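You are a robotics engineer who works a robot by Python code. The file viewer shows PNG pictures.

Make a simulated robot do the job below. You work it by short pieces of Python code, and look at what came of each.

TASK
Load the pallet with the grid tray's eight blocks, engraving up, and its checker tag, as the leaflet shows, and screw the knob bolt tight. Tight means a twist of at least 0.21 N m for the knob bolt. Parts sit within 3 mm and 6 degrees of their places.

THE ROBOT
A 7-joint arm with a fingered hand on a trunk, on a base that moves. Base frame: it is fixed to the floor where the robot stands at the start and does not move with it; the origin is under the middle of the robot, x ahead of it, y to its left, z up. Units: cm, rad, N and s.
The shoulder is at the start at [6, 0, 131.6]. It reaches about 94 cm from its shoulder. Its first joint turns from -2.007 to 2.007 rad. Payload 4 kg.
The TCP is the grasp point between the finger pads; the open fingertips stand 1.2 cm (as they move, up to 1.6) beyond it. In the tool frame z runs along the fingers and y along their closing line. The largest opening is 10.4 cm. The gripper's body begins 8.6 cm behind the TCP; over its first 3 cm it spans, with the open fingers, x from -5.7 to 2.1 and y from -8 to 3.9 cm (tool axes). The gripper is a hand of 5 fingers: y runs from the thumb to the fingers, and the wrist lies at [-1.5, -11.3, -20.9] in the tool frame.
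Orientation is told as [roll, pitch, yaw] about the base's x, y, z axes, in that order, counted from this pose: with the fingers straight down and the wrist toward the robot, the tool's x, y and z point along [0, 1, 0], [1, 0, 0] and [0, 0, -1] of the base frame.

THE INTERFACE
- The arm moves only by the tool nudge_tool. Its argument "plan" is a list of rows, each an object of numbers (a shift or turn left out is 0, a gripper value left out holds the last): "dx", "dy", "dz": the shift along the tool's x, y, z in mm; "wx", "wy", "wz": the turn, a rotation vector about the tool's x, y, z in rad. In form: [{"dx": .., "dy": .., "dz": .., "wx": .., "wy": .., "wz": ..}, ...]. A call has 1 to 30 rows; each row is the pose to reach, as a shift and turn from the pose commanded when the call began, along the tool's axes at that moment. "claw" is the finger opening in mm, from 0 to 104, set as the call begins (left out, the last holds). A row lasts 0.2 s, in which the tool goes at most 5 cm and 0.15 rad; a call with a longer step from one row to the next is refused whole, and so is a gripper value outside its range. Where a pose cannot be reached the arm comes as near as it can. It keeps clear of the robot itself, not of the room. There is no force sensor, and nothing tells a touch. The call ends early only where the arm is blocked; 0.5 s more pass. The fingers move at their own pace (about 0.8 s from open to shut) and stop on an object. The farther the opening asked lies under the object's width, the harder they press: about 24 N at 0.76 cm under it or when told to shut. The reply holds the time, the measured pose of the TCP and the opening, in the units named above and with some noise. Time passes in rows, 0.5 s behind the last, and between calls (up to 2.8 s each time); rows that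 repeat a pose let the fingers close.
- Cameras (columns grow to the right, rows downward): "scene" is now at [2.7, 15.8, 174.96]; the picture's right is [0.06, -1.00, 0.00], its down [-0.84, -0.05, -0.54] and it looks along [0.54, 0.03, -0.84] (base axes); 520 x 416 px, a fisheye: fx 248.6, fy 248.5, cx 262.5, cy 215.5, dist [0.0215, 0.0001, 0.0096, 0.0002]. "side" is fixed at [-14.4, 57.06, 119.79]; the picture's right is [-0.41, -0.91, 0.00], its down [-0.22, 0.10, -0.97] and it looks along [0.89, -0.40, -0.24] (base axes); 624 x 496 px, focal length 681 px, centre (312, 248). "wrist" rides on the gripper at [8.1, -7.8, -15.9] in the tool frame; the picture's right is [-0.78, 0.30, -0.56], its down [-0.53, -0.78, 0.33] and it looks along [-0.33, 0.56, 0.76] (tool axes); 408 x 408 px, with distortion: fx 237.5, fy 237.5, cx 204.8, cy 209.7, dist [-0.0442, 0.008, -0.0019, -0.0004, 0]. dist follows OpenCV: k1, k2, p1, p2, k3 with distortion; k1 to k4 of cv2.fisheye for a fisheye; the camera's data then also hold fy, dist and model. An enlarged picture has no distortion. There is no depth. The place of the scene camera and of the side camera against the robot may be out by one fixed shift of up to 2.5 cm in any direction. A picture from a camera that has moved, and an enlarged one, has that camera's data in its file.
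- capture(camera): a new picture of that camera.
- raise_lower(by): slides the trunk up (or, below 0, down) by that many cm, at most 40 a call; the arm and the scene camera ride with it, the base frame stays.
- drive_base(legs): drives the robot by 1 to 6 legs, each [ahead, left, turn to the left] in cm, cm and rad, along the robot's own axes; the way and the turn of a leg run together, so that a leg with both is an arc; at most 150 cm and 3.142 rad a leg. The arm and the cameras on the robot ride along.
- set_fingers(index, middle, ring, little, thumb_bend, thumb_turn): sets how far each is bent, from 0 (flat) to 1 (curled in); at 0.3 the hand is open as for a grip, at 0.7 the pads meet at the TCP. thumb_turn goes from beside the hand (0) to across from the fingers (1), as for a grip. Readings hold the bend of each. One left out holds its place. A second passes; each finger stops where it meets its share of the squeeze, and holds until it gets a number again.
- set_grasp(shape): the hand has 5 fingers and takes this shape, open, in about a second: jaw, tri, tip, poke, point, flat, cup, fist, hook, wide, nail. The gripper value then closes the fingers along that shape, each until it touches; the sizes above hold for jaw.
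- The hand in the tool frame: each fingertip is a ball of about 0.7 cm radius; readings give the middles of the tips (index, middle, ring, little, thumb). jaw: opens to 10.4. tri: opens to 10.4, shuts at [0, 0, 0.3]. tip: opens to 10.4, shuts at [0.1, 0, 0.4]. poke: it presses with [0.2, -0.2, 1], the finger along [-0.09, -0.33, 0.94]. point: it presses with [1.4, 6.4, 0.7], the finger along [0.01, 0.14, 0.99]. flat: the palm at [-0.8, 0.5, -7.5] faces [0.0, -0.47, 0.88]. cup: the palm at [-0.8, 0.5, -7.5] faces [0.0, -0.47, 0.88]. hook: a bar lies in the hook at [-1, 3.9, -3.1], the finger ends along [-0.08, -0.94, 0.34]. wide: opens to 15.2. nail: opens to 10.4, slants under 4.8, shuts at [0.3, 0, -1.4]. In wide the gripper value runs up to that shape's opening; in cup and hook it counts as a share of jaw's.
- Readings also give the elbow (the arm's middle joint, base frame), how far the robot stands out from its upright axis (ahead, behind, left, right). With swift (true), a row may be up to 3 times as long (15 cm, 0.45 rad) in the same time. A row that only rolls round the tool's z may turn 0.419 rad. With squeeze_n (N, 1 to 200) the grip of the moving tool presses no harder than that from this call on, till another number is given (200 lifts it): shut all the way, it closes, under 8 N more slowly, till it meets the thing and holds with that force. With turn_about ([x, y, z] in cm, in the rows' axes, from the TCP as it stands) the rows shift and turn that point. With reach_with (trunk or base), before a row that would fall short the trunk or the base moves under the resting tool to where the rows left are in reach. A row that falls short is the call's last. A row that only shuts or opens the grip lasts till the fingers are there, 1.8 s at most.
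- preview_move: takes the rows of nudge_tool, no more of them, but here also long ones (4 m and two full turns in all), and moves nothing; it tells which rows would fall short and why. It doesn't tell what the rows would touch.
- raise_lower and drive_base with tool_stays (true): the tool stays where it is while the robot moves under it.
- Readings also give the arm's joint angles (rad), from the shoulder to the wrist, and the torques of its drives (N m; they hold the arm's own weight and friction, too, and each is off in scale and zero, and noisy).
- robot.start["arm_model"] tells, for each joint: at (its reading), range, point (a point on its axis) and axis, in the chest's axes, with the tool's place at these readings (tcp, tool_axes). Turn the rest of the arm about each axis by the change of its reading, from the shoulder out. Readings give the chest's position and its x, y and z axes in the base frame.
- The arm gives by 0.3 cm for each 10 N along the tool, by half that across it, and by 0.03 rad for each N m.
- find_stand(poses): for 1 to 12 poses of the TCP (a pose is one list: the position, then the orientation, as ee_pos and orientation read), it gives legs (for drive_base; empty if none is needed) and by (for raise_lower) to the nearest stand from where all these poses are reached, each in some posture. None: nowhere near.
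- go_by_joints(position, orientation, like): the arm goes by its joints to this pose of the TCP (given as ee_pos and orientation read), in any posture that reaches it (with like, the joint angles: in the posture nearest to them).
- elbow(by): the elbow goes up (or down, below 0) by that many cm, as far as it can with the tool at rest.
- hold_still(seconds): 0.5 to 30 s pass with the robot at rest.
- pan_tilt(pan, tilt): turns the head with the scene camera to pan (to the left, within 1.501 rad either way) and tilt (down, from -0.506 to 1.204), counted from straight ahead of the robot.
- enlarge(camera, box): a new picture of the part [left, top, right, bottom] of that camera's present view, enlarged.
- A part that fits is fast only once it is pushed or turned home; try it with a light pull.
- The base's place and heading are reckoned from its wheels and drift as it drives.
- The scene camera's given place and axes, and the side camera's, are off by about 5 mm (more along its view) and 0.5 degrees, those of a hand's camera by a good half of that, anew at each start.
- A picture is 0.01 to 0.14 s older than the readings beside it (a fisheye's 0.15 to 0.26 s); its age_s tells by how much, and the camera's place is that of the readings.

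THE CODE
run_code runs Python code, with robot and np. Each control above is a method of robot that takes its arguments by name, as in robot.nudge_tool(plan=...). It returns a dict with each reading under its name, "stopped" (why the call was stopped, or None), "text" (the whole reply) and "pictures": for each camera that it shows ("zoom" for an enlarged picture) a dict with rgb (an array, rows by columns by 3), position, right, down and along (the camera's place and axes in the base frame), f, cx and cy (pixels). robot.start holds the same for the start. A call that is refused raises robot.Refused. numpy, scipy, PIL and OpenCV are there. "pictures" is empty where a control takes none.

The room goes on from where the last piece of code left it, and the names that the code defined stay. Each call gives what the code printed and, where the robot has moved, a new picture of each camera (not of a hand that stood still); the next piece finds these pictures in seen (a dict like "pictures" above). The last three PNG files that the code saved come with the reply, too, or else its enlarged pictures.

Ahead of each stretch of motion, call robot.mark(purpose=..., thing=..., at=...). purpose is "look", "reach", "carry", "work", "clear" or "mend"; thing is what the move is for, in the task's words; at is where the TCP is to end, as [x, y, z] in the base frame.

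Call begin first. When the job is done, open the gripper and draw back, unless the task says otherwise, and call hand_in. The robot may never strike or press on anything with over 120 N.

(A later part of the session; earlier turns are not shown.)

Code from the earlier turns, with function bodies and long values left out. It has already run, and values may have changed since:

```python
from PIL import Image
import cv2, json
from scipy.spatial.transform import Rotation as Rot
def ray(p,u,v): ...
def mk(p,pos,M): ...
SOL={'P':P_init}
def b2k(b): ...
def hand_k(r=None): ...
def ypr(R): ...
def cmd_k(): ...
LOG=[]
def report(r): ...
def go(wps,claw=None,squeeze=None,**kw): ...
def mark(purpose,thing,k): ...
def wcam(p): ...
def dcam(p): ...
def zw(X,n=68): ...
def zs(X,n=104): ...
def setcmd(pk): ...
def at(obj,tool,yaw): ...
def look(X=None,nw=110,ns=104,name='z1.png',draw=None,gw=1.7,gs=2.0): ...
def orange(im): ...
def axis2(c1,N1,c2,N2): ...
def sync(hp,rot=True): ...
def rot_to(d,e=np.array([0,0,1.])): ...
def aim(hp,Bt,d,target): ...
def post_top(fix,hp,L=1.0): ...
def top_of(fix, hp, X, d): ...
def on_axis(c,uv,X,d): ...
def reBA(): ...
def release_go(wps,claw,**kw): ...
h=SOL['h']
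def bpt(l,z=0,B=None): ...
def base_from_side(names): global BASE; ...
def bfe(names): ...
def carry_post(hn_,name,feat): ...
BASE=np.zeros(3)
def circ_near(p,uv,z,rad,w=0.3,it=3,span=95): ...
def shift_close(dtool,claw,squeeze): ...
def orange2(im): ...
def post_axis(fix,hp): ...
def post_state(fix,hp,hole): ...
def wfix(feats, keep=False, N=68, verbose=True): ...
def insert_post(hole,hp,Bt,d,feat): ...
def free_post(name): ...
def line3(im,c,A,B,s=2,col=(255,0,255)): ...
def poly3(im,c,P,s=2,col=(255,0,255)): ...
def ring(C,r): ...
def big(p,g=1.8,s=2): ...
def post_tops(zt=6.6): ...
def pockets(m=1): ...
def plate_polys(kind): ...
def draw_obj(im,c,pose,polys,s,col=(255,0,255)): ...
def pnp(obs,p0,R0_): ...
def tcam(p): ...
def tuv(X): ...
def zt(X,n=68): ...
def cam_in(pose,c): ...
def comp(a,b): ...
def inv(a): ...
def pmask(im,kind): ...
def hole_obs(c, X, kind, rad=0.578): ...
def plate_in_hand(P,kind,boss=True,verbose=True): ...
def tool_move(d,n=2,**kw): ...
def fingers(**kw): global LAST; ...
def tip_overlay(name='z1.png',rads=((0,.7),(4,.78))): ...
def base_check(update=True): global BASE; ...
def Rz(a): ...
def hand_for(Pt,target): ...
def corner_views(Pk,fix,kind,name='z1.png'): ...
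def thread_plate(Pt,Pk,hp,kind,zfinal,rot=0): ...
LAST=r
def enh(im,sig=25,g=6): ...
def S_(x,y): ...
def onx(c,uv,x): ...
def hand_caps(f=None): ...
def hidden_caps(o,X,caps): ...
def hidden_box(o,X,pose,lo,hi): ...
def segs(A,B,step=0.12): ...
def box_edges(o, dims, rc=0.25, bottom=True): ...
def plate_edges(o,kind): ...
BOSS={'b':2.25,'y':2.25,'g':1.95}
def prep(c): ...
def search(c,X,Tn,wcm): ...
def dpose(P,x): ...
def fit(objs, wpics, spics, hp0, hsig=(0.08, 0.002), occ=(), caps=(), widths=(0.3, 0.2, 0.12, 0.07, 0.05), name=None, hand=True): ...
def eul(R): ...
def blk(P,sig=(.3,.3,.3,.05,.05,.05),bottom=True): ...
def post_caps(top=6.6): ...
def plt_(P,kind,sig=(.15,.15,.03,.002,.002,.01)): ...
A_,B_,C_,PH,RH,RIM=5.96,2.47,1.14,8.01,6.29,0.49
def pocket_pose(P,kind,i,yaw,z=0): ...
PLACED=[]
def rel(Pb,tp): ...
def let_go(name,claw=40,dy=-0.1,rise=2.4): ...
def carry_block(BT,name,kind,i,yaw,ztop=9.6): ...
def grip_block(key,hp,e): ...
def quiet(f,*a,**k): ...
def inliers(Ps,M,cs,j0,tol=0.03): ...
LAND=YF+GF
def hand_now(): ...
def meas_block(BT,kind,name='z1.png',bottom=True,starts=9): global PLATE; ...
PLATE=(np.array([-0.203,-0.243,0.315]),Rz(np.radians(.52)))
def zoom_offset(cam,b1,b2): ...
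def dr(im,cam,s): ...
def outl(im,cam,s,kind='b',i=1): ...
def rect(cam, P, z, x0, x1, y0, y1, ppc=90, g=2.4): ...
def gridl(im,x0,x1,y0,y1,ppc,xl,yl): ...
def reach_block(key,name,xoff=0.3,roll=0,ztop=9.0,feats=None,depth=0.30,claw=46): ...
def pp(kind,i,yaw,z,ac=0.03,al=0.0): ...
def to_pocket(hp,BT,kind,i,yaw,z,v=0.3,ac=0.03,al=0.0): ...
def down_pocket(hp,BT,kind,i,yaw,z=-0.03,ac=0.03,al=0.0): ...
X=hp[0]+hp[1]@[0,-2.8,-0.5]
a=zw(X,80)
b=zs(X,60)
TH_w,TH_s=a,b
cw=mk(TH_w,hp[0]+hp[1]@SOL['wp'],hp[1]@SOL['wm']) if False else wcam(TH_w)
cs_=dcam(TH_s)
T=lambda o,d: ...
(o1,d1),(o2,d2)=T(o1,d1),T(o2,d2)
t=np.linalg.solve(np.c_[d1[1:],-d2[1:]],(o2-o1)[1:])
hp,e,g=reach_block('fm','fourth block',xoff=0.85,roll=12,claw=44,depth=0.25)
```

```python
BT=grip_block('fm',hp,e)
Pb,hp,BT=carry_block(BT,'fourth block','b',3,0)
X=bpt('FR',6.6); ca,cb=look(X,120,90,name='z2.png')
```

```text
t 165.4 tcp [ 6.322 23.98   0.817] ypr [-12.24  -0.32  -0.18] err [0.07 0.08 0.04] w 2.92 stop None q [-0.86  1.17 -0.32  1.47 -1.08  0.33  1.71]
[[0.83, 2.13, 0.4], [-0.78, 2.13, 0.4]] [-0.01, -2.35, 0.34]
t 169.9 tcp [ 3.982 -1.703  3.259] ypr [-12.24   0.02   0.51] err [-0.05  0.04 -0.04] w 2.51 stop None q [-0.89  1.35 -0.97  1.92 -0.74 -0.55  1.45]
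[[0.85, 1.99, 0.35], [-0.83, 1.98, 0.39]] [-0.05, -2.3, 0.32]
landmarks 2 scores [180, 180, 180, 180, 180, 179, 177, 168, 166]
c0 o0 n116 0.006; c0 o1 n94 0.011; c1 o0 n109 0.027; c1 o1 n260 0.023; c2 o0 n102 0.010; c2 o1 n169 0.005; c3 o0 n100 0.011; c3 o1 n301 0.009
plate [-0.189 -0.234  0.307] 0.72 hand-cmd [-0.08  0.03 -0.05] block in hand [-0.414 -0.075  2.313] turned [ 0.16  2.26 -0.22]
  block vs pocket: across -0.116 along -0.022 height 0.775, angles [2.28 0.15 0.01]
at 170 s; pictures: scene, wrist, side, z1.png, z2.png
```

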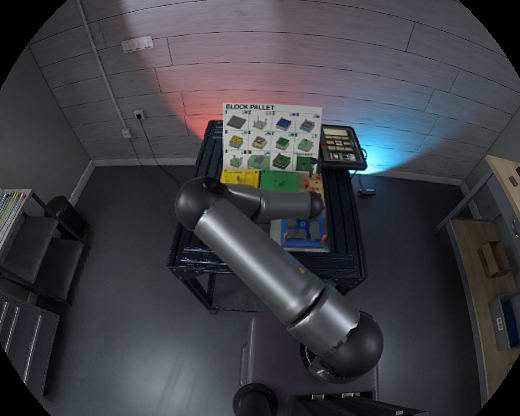

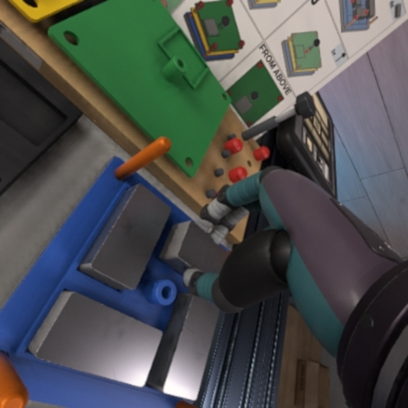

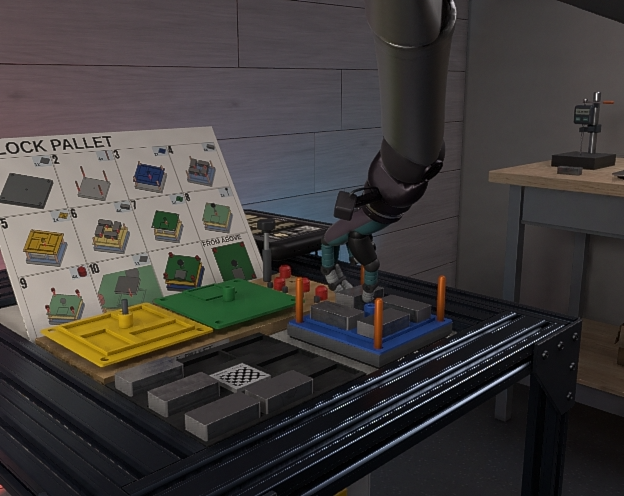

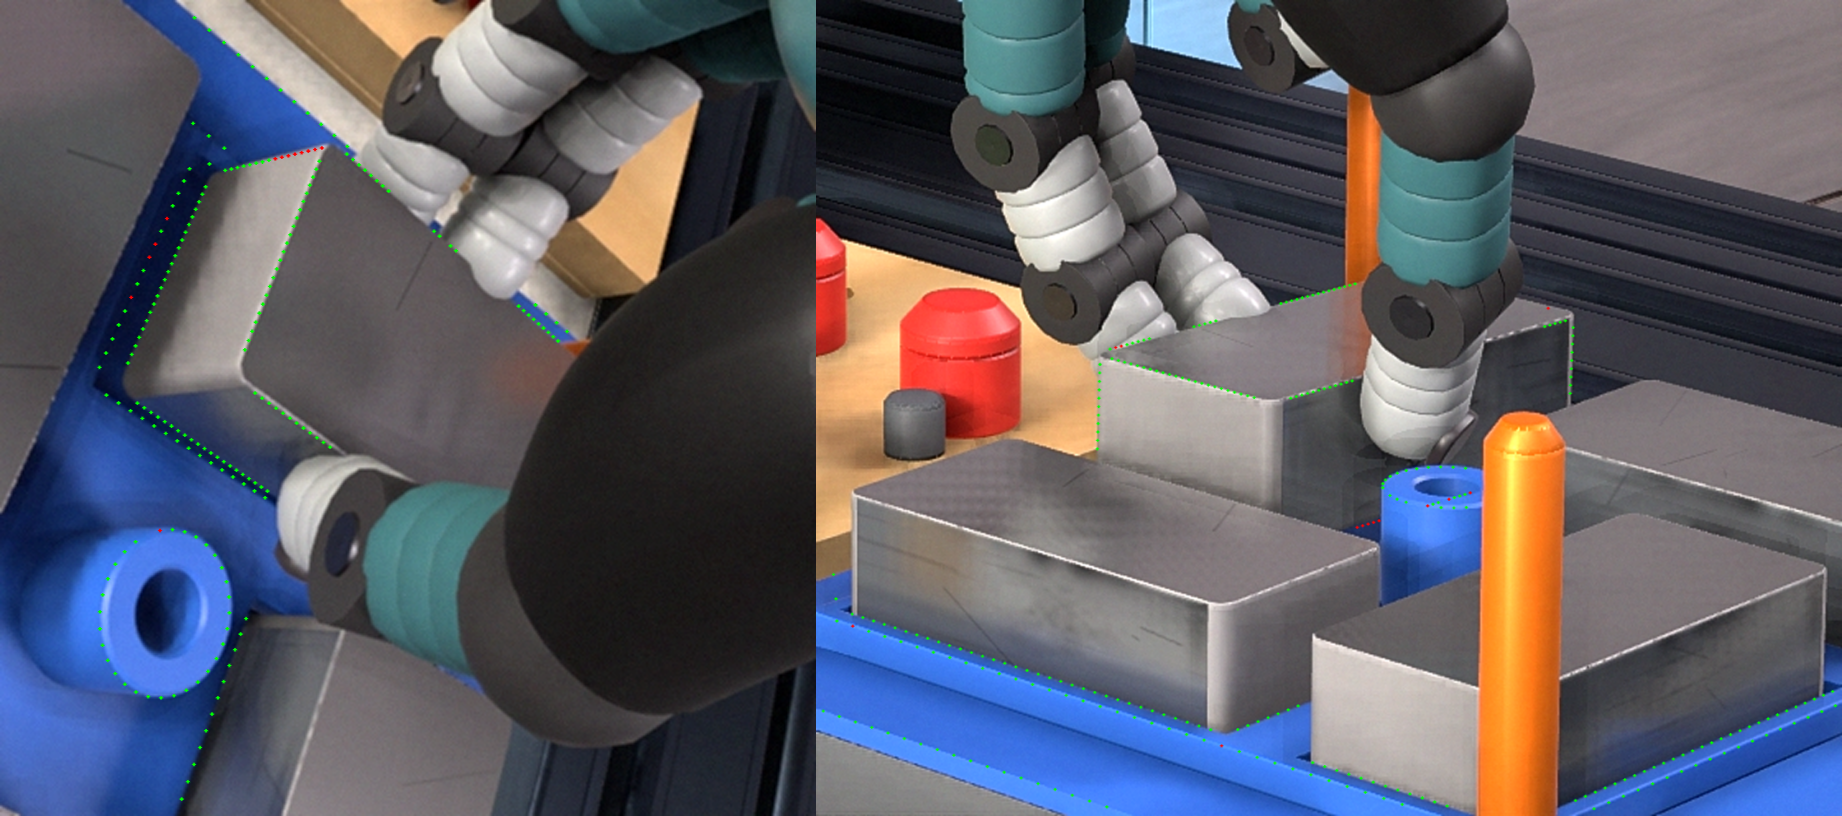

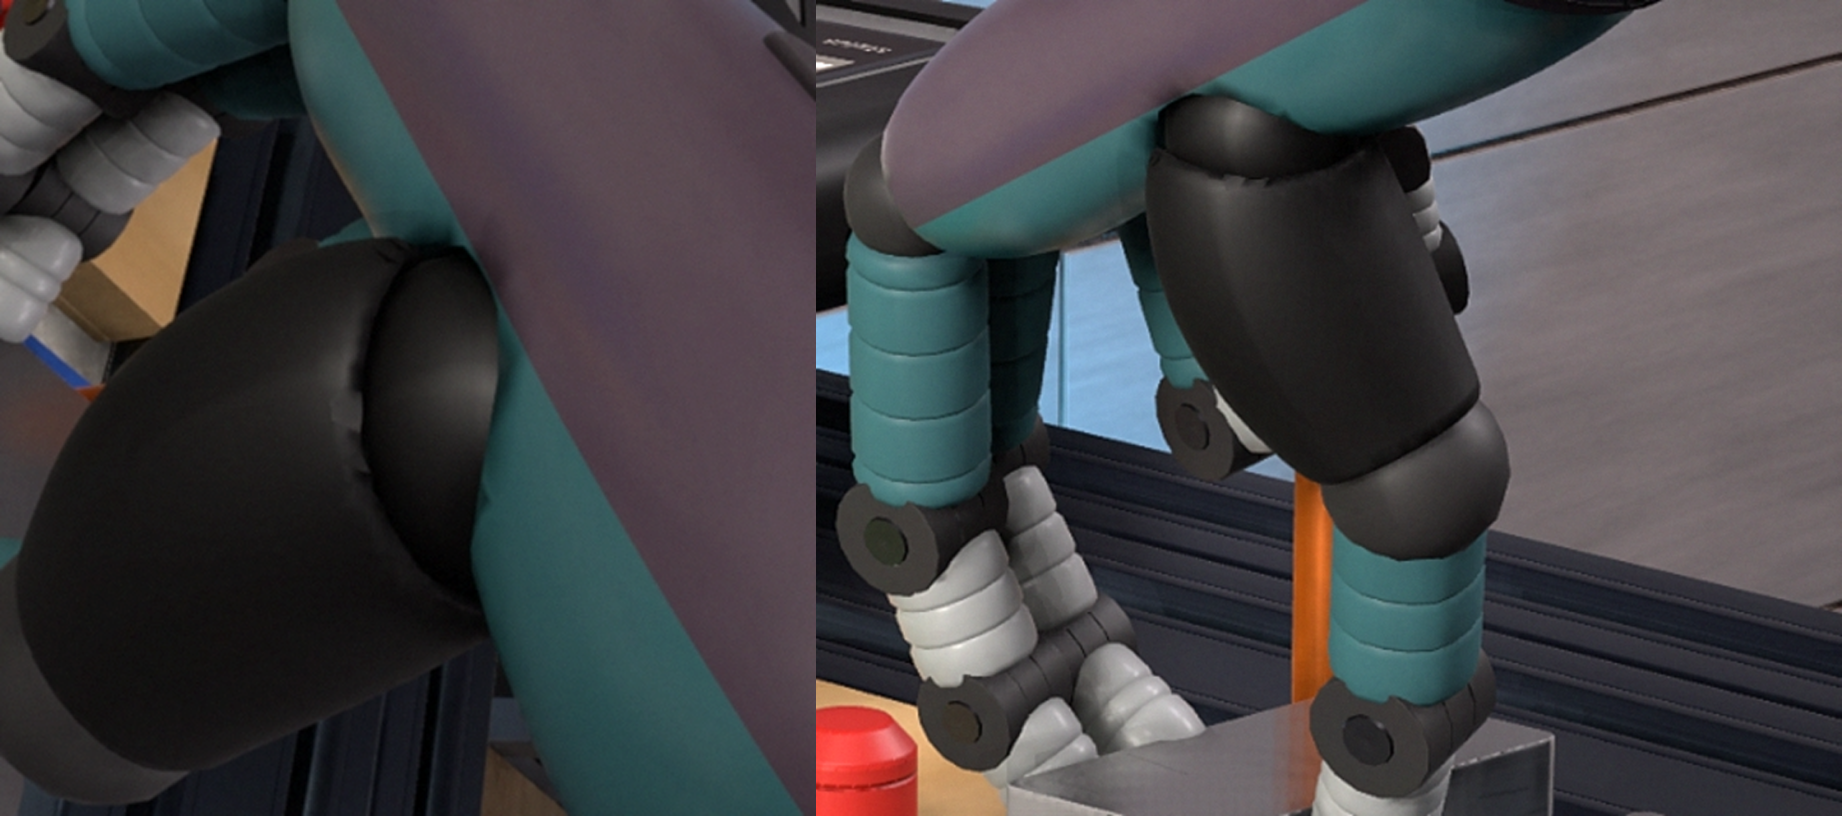

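```python
to_pocket(hp,BT,'b',3,0,RIM+0.16,ac=0.03)
Pb,hp,BT=meas_block(BT,'b'); q=rel(Pb,pocket_pose(PLATE,'b',3,0))
```

```text
t 170.8 tcp [ 4.027 -1.582  2.909] ypr [-14.3   -0.21   0.68] err [-0.06  0.03 -0.19] w 2.51 stop None q [-0.92  1.37 -0.98  1.91 -0.72 -0.52  1.44]
landmarks 2 scores [168, 167, 167, 167, 166, 166, 166, 166, 165]
c0 o0 n115 0.007; c0 o1 n78 0.009; c1 o0 n110 0.017; c1 o1 n257 0.022; c2 o0 n89 0.007; c2 o1 n181 0.005; c3 o0 n99 0.011; c3 o1 n301 0.008
plate [-0.174 -0.256  0.298] 0.64 hand-cmd [-0.03  0.   -0.07] block in hand [-0.418 -0.02   2.374] turned [-0.48  0.41 -0.55]
  block vs pocket: across 0.051 along 0.016 height 0.530, angles [ 0.57 -0.3   1.05]
at 171 s; pictures: scene, wrist, side, z1.png
```

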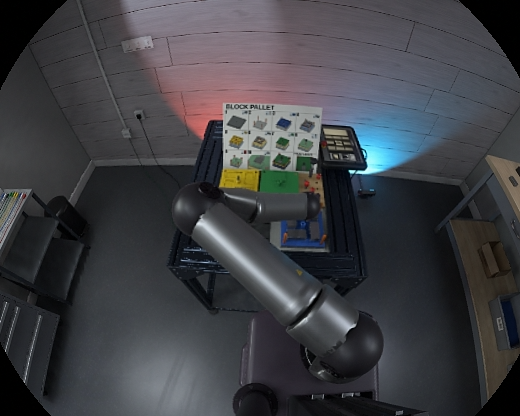

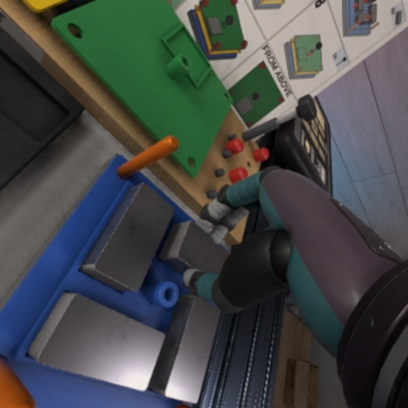

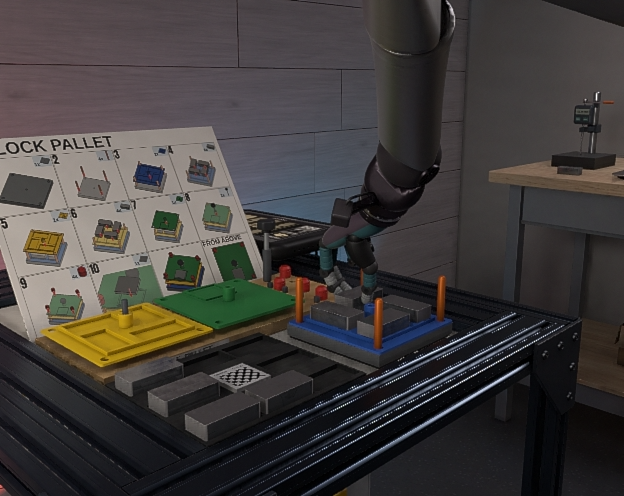

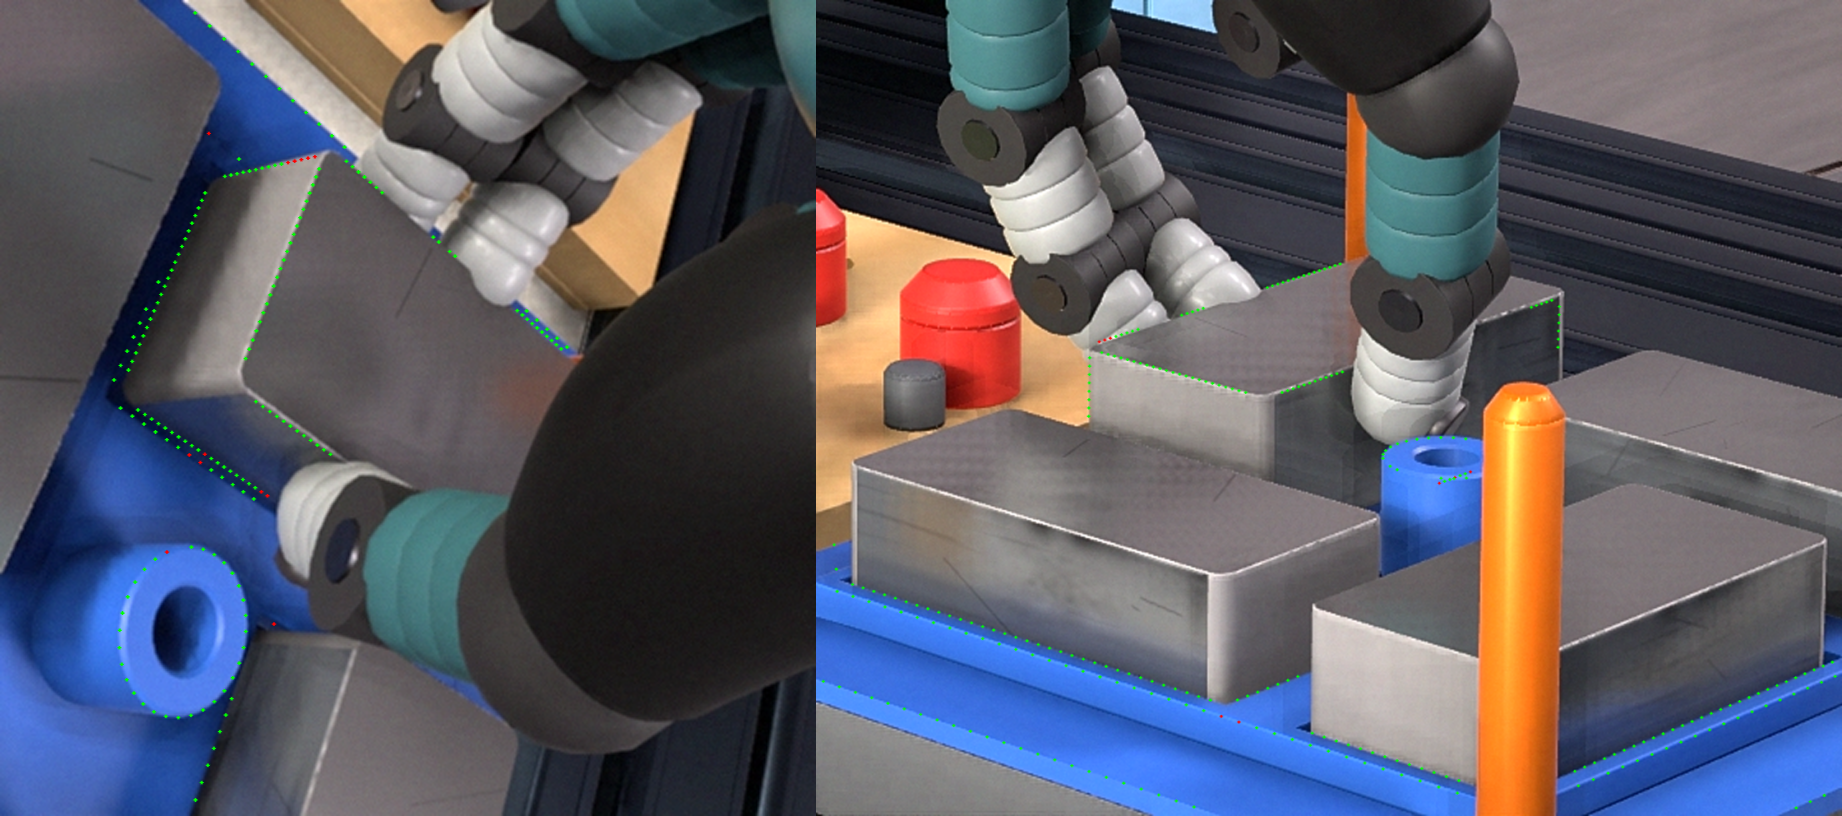

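```python
PLATE=(np.array([-0.195,-0.238,0.311]),PLATE[1]); PLATE_B=PLATE
down_pocket(hp,BT,'b',3,0,ac=0.04,z=-0.02)
Pb,hp,BT=meas_block(BT,'b',bottom=False,starts=6); PLATE=PLATE_B; q=rel(Pb,pocket_pose(PLATE,'b',3,0))
```

```text
t 172.2 tcp [ 4.162 -1.451  2.439] ypr [-14.71  -0.09  -0.24] err [ 0.1   0.13 -0.04] w 2.51 stop None q [-0.92  1.38 -0.96  1.9  -0.71 -0.49  1.46]
landmarks 3 scores [121, 120, 119, 119, 119, 119]
c0 o0 n67 0.007; c0 o1 n77 0.007; c1 o0 n70 0.019; c1 o1 n243 0.012; c2 o0 n71 0.006; c2 o1 n190 0.006; c3 o0 n75 0.011; c3 o1 n297 0.009
plate [-0.18  -0.257  0.3  ] 0.59 hand-cmd [0.06 0.06 0.07] block in hand [-0.442 -0.003  2.394] turned [-0.03 -0.07 -0.33]
  block vs pocket: across 0.130 along 0.036 height 0.037, angles [-0.01 -0.2   0.4 ]
at 172 s; pictures: scene, wrist, side, z1.png
```

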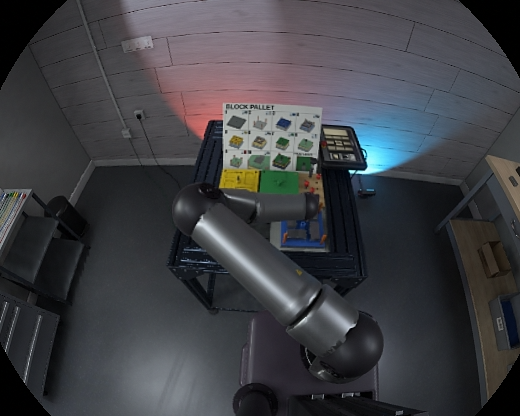

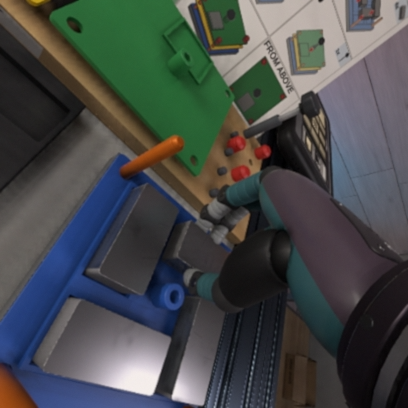

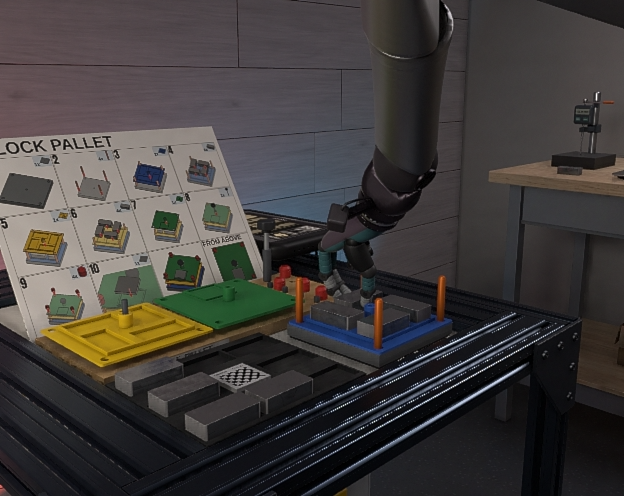

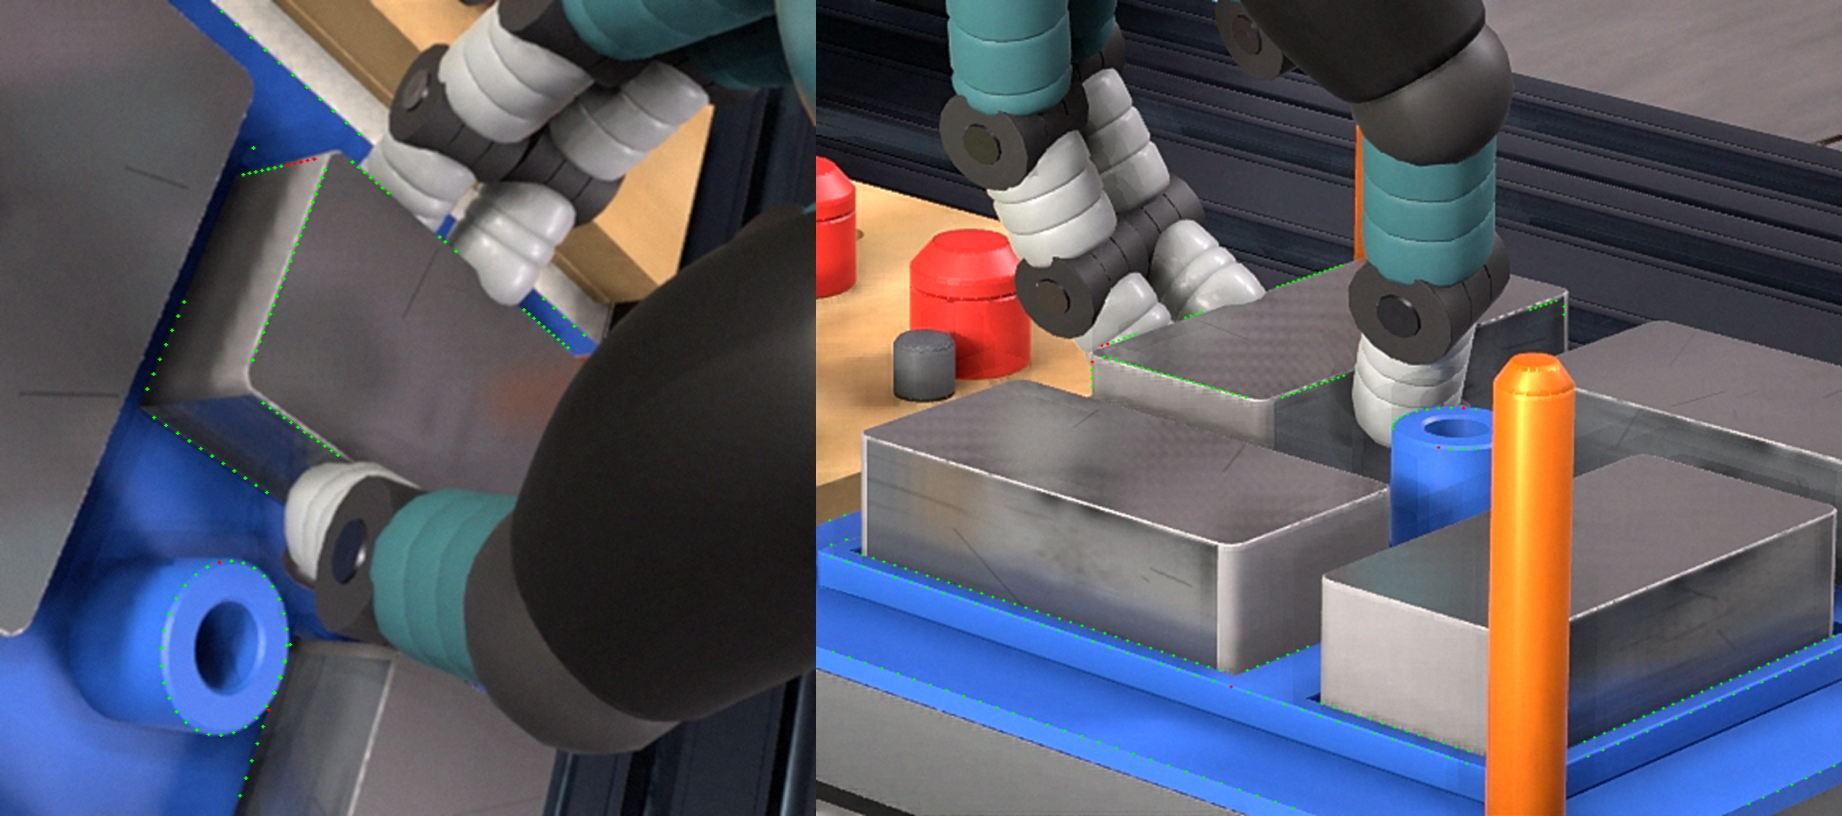

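```python
PLACED.append(pocket_pose(PLATE,'b',3,0))
print({k:np.round(v,2) for k,v in SOL['P'].items() if k[0] in 'yg'}, BOSS, PH, h, BASE)
```

```text
{'gB': array([19.41,  8.73,  2.96]), 'gFL': array([26.33, 15.33,  1.06]), 'gFR': array([26.05,  1.77,  0.99]), 'gNL': array([12.78, 15.67,  1.01]), 'gNR': array([12.44,  2.1 ,  1.01]), 'yNL': array([12.53, 32.44,  0.93]), 'yNR': array([12.5 , 18.86,  0.93])} {'b': 2.2, 'y': 2.2, 'g': 1.95} 8.01 6.791269910830184 [-0.131 -0.154  0.013]
at 172 s; pictures: none, as the robot has not moved
```

```python
for c,R,r in LOG:
    if r.get('shape')=='tip': print(r['time'],b2k(c).round(2),r['width'],r['fingertips'][0],r['fingertips'][4])
sync(hp)
let_go('fourth block',40,dy=0.1)
YP=(np.array([19.31,25.63,0.93]),Rz(np.radians(-0.13)))
gy=at(YP[0],[0.05,0,1.75],-50); pc=cmd_k()[0]
mark('reach','yellow tray',gy)
r=go([(np.r_[pc[:2],9.2],None,2.2),(np.r_[gy[:2],9.0],-50,3.8),(gy+[0,0,4.6],-50,1.5)],blend=1.8)
LAST=robot.set_grasp(shape='tip'); report(LAST)
Pt=plate_in_hand(comp(inv(hand_k()),YP),'y',boss=False)
print(comp(hand_k(),Pt)[0], LAST['fingertips'])
look(YP[0]+[0,0,2],150,150)
```

```text
97.5 [-0.57 -5.45  5.61] 2.57 [0.14, 1.04, 0.17] [0.04, -1.8, 0.08]
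98.6 [-0.57 -5.45  5.61] 1.97 [0.22, 1.14, 0.28] [0.04, -1.59, 0.23]
99.8 [-0.72 -5.45  6.51] 1.87 [0.26, 1.2, 0.26] [0.1, -1.51, 0.17]
101.7 [-2.7 -5.3 10.6] 1.86 [0.26, 1.2, 0.26] [0.2, -1.48, 0.16]
103.7 [-0.23 -0.39  9.14] 1.86 [0.26, 1.2, 0.26] [0.2, -1.48, 0.16]
105.4 [-0.24 -0.39  7.3 ] 1.86 [0.26, 1.2, 0.26] [0.2, -1.48, 0.16]
107.3 [-0.24 -0.39  2.08] 1.79 [0.09, 1.28, 0.3] [0.08, -1.42, 0.18]
108.0 [-0.24 -0.39  1.96] 1.79 [0.09, 1.28, 0.3] [0.08, -1.42, 0.18]
110.5 [-0.24 -0.39  9.28] 4.01 [-0.02, 2.73, 0.37] [-0.05, -2.81, 0.3]
t 174.1 tcp [ 4.191 -1.547  4.589] ypr [-14.82  -0.09  -0.24] err [-0.03 -0.02 -0.36] w 4.01 stop None q [-0.91  1.3  -0.97  1.92 -0.78 -0.46  1.45]
t 177.2 tcp [19.57  25.583  7.132] ypr [ -0.58   0.43 -50.2 ] err [ 0.29 -0.02 -0.15] w 4.0 stop None q [-0.6   1.43 -0.14  0.55 -0.55  1.16  1.68]
t 178.1 tcp [19.585 25.566  7.112] ypr [ -0.58   0.32 -50.2 ] err [ 0.31 -0.03 -0.17] w 9.33 stop None q [-0.6   1.43 -0.14  0.55 -0.55  1.16  1.68]
(1, 1) 0.576 0.001 True
(1, -1) 0.567 0.005 True
(-1, -1) 0.847 0.058 False
(-1, 1) 0.58 0.003 True
3 obs, res 0.0 centre in tool [-0.09  -0.269  6.184] normal [-0.013 -0.004 -1.   ] boss at tips [-0.167 -0.293]
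[19.248 25.694  0.932] [[0.08, 5.81, 0.19], [-0.94, -0.28, -4.44], [-2.47, -0.69, -5.49], [-3.54, -0.8, -6.22], [-0.03, -5.87, 0.23]]
at 185 s; pictures: scene, wrist, side, z1.png
```

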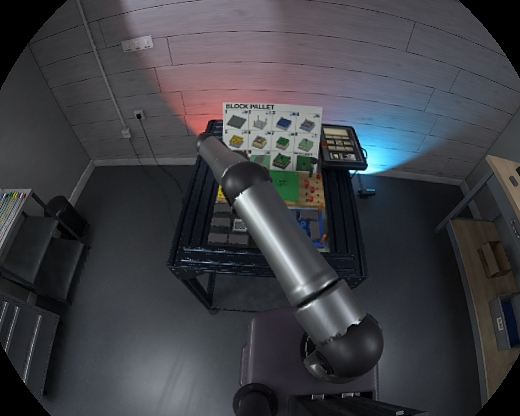

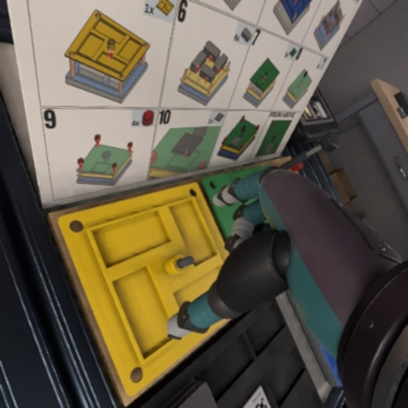

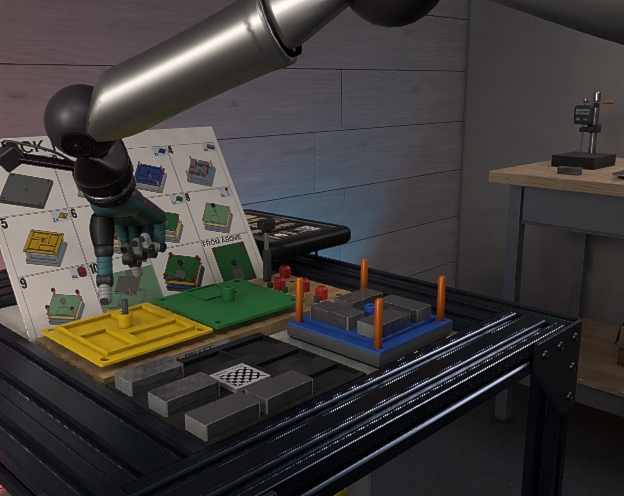

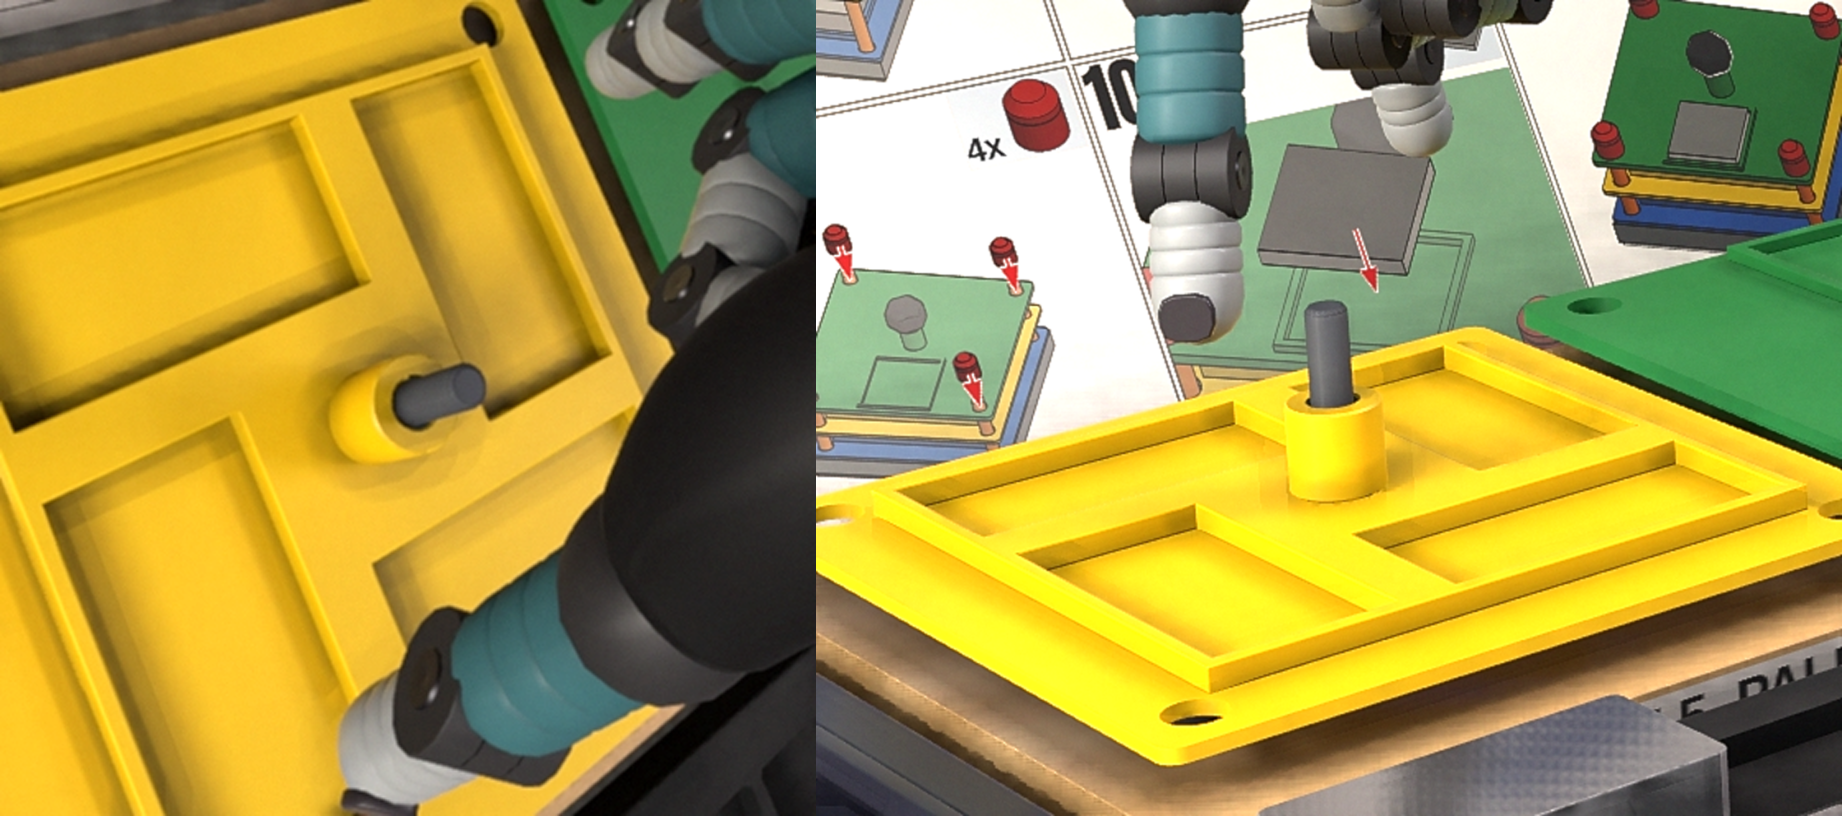

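```python
def plate_goal(Pt,x=0.05,y=0.0,z=1.75):
    # hand pose (kit frame, as commanded) that puts the boss between the tips
    c=cmd_k(); Pk=comp(c,Pt); n=Pk[1][:,2]
    a=-c[1][:,2]; ax=np.cross(a,n); Q=Rot.from_rotvec(ax).as_matrix(); R=Q@c[1]
    return Pk[0]-R@[x,y,z],R
p,R=plate_goal(Pt); print(p,ypr(R))
r=go([(p+[0,0,2.6],R,1.2),(p,R,1.0)],claw=38,blend=1.0)
Pt=plate_in_hand(comp(inv((p,R)),comp((LOG[-2][0]*0+b2k(LOG[-2][0]),SOL['Rk'].T@LOG[-2][1]),Pt)),'y',boss=False)
print(r['fingertips'])
tip_overlay()
```

```text
[18.958 25.701  2.847] [  0.756  -0.243 -50.002]
t 188.3 tcp [19.043 25.75   2.582] ypr [  0.11  -0.37 -50.26] err [ 0.09  0.05 -0.26] w 3.47 stop None q [-0.61  1.51 -0.16  0.52 -0.56  1.11  1.74]
(1, 1) 0.576 0.001 True
(1, -1) 0.548 0.008 True
(-1, -1) 0.746 0.055 False
(-1, 1) 0.58 0.001 True
3 obs, res 0.0 centre in tool [0.106 0.055 1.764] normal [-0.01   0.005 -1.   ] boss at tips [0.092 0.062]
[[-0.03, 2.41, 0.41], [-0.89, -0.42, -4.73], [-2.47, -0.69, -5.49], [-3.54, -0.8, -6.22], [0.0, -2.53, 0.26]]
at 188 s; pictures: scene, wrist, side, z1.png
```

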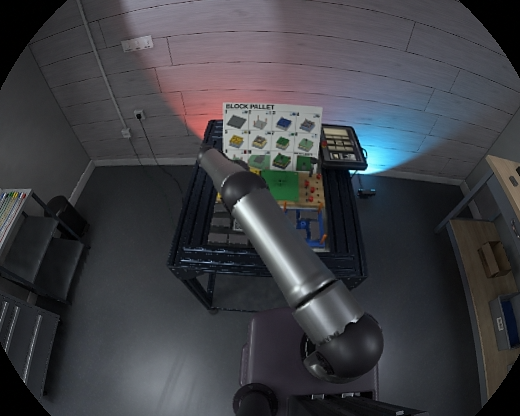

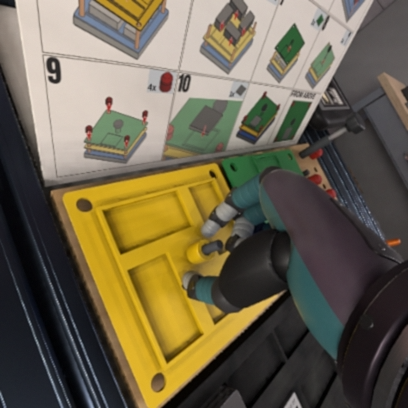

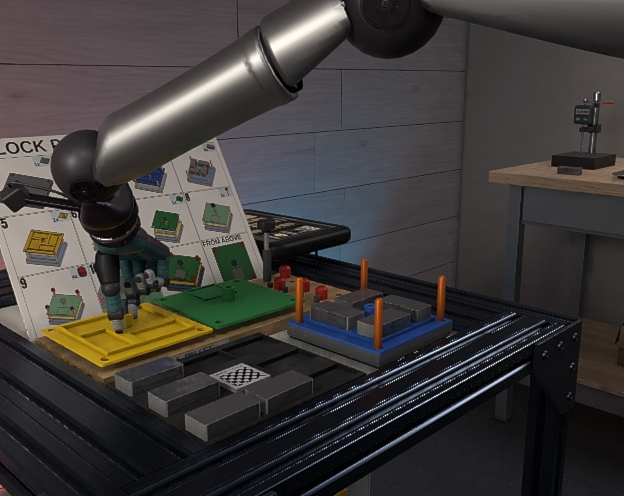

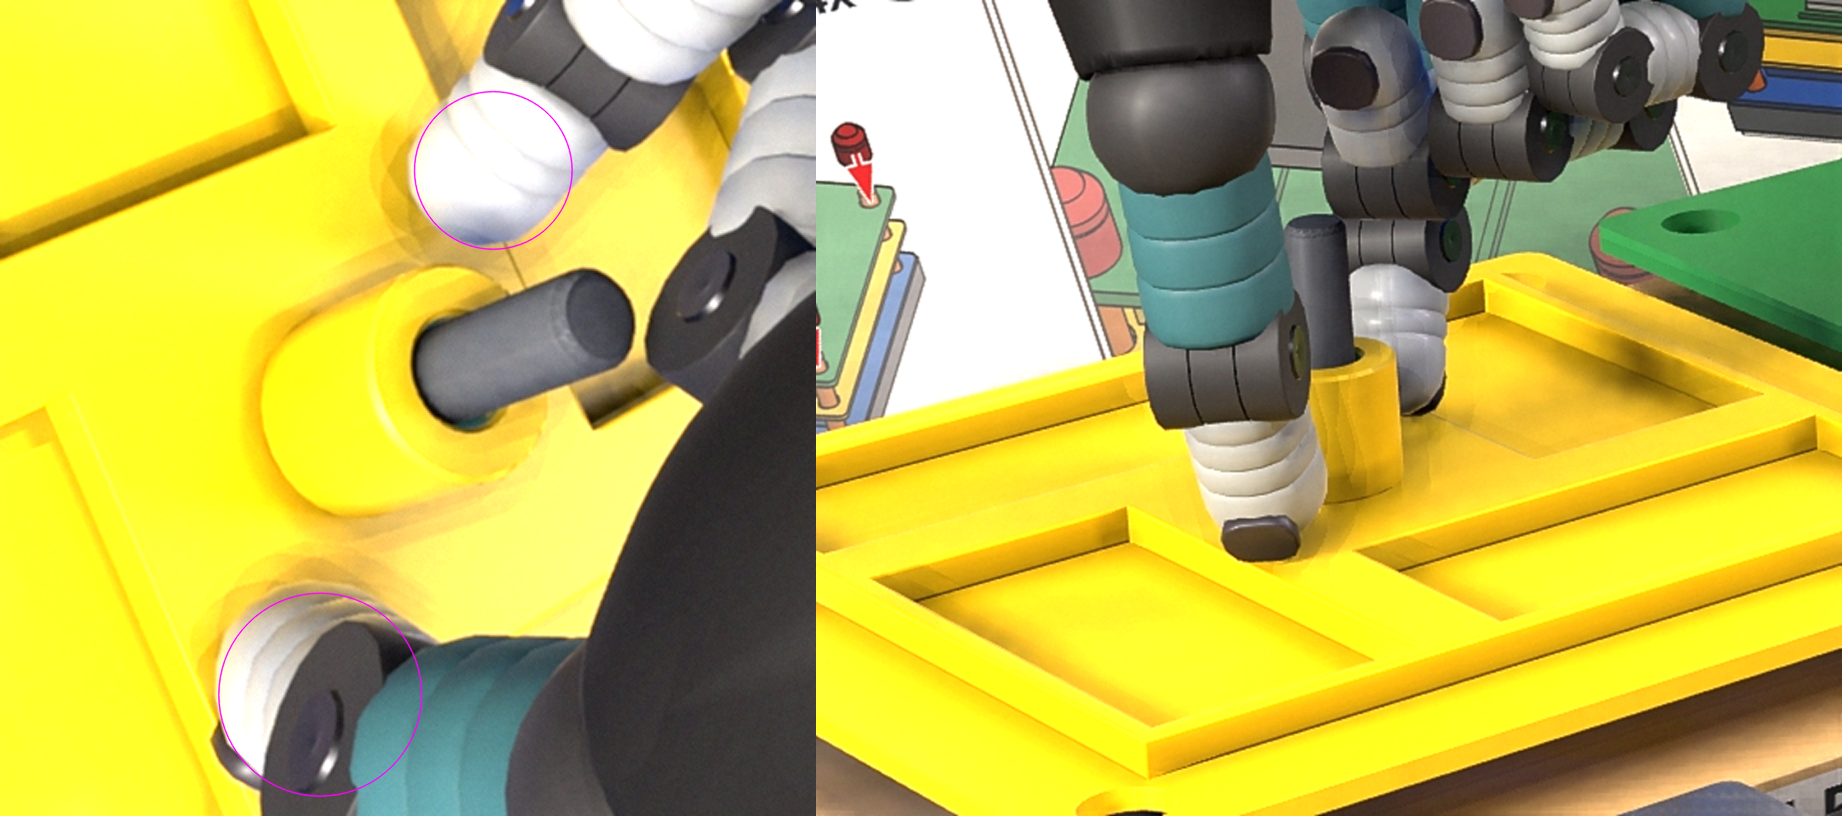

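```python
r=shift_close([0.07,0.07,0],0,14)
Pt=plate_in_hand(Pt,'y',boss=False,verbose=False)
assert abs(Pt[0][0])<0.25 and r['width']>1.4
mark('carry','yellow tray',at(bpt('C',2.83),[0,0,1.75],-50))
pc,Rc=cmd_k()
r=go([(pc+[0,0,4.8],None,0.9)],acc=0.5)
print(r['fingertips'])
Pt=plate_in_hand(Pt,'y',verbose=True)
look(hand_k()[0]-[0,0,2],170,170)
```

```text
t 189.4 tcp [19.163 25.673  2.682] ypr [  0.22  -0.49 -50.26] err [ 0.11 -0.02 -0.17] w 1.51 stop None q [-0.61  1.51 -0.16  0.52 -0.56  1.11  1.74]
[[0.15, 1.53, 0.34], [-0.89, -0.42, -4.73], [-2.51, -0.69, -5.53], [-3.57, -0.81, -6.12], [-0.05, -1.61, 0.34]]
3 obs, res 0.0 centre in tool [ 0.036 -0.012  1.813] normal [-0.017  0.006 -1.   ] boss at tips [ 0.011 -0.003]
t 191.2 tcp [19.168 25.649  7.352] ypr [  0.11  -0.37 -50.26] err [ 0.11 -0.04 -0.3 ] w 1.27 stop None q [-0.62  1.4  -0.16  0.61 -0.55  1.12  1.71]
[[0.07, 1.28, 0.45], [-0.79, -0.18, -5.85], [-2.48, -0.5, -6.49], [-3.72, -0.57, -7.0], [0.07, -1.46, 0.27]]
(1, 1) 0.58 0.002 True
(1, -1) 0.431 0.011 False
(-1, -1) 0.366 0.018 False
(-1, 1) 0.58 0.002 True
boss 0.454 0.003 True
3 obs, res 0.0 centre in tool [ 0.071 -0.035  1.875] normal [-0.005  0.053 -0.999] boss at tips [0.064 0.046]
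at 191 s; pictures: scene, wrist, side, z1.png
```

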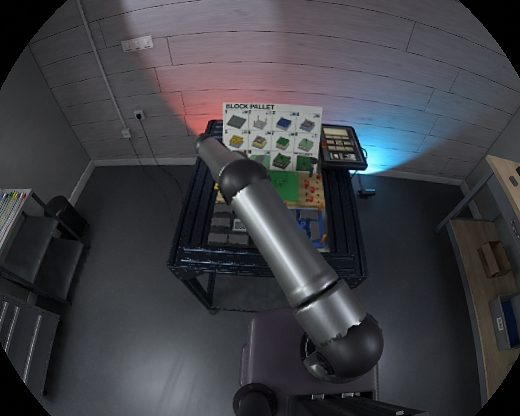

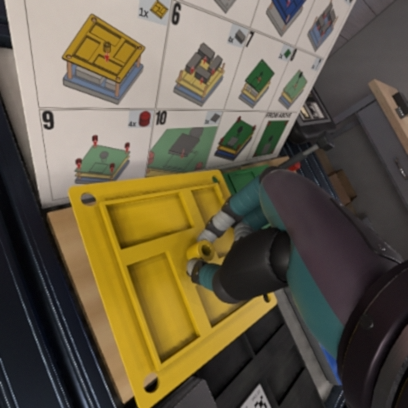

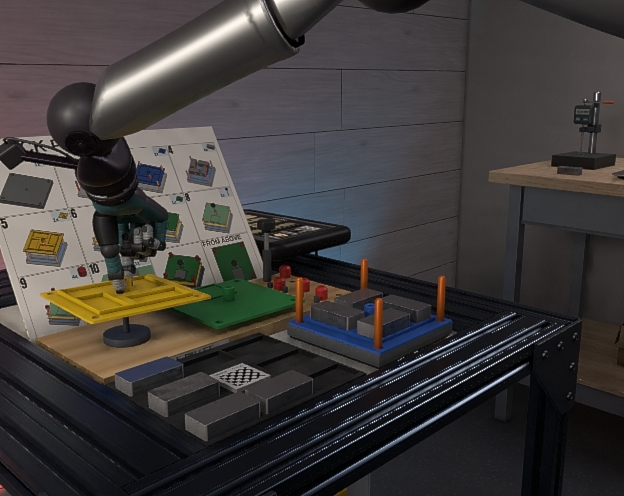

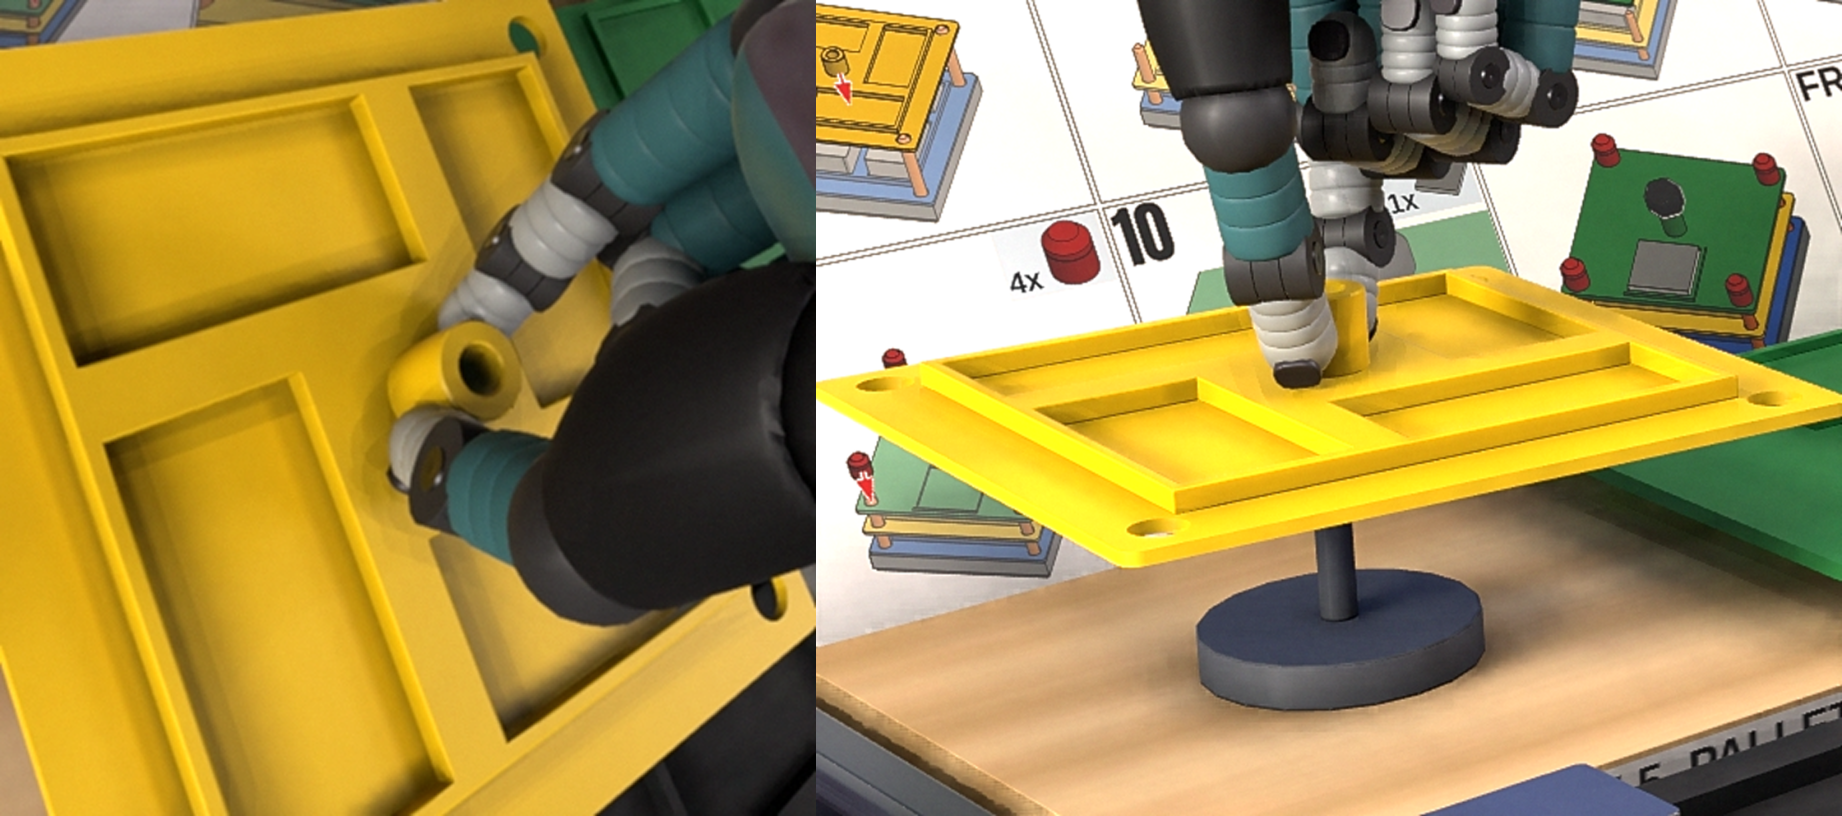

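```python
base_check()
LAND=[f for f in LAND if f[0][0]!='y']
p,R=hand_for(Pt,(bpt('C',7.5),Rz(BASE[2]))); pc,Rc=cmd_k(); print(p,ypr(R))
r=go([(pc+[-1.0,-1.0,3.0],R,1.2),(p+[0,0,1.3],R,2.2),(p,R,0.6)],acc=0.45,blend=1.2)
print(r['fingertips'])
Pt=plate_in_hand(Pt,'y',verbose=True)
fix,hp=wfix(LAND)
Pk=comp(hp,Pt); print(Pk[0]-bpt('C'),Rot.from_matrix(Pk[1]).as_euler('xyz',degrees=True),np.degrees(BASE[2]))
corner_views(Pk,fix,'y')
```

```text
base [-0.132 -0.152] 0.71 match [0.96, 0.86, 0.99] res 0.47
[-0.222 -0.15   9.374] [ -0.035  -3.145 -45.529]
t 195.8 tcp [-0.227 -0.205  9.381] ypr [ -0.81  -3.06 -45.73] err [-0.   -0.06  0.01] w 1.21 stop None q [-0.83  0.9  -0.65  2.   -1.01  0.2   2.22]
[[0.1, 1.35, 0.39], [-0.79, -0.18, -5.85], [-2.44, -0.51, -6.52], [-3.63, -0.59, -7.1], [-0.03, -1.41, 0.29]]
(1, 1) 0.579 0.003 True
(1, -1) 0.438 0.012 False
(-1, -1) 0.355 0.071 False
(-1, 1) 0.577 0.001 True
boss 0.458 0.003 True
3 obs, res 0.0 centre in tool [ 0.024 -0.057  1.871] normal [ 0.003  0.051 -0.999] boss at tips [0.028 0.021]
gNR [5.2 6.4] 0.565 0.005 True
gFR [3.3 8.1] 0.58 0.005 True
2 feat; hand [-0.194 -0.223  9.355] [ -0.51  -3.15 -45.66] vs cmd [ 0.03 -0.07 -0.02] dx [ 0.058  0.041  0.016  0.    -0.001 -0.002] res 0.4
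[-0.032 -0.101  7.483] [-0.686  0.609  2.813] 0.7126612348540051
at 196 s; pictures: scene, wrist, side, z1.png
```

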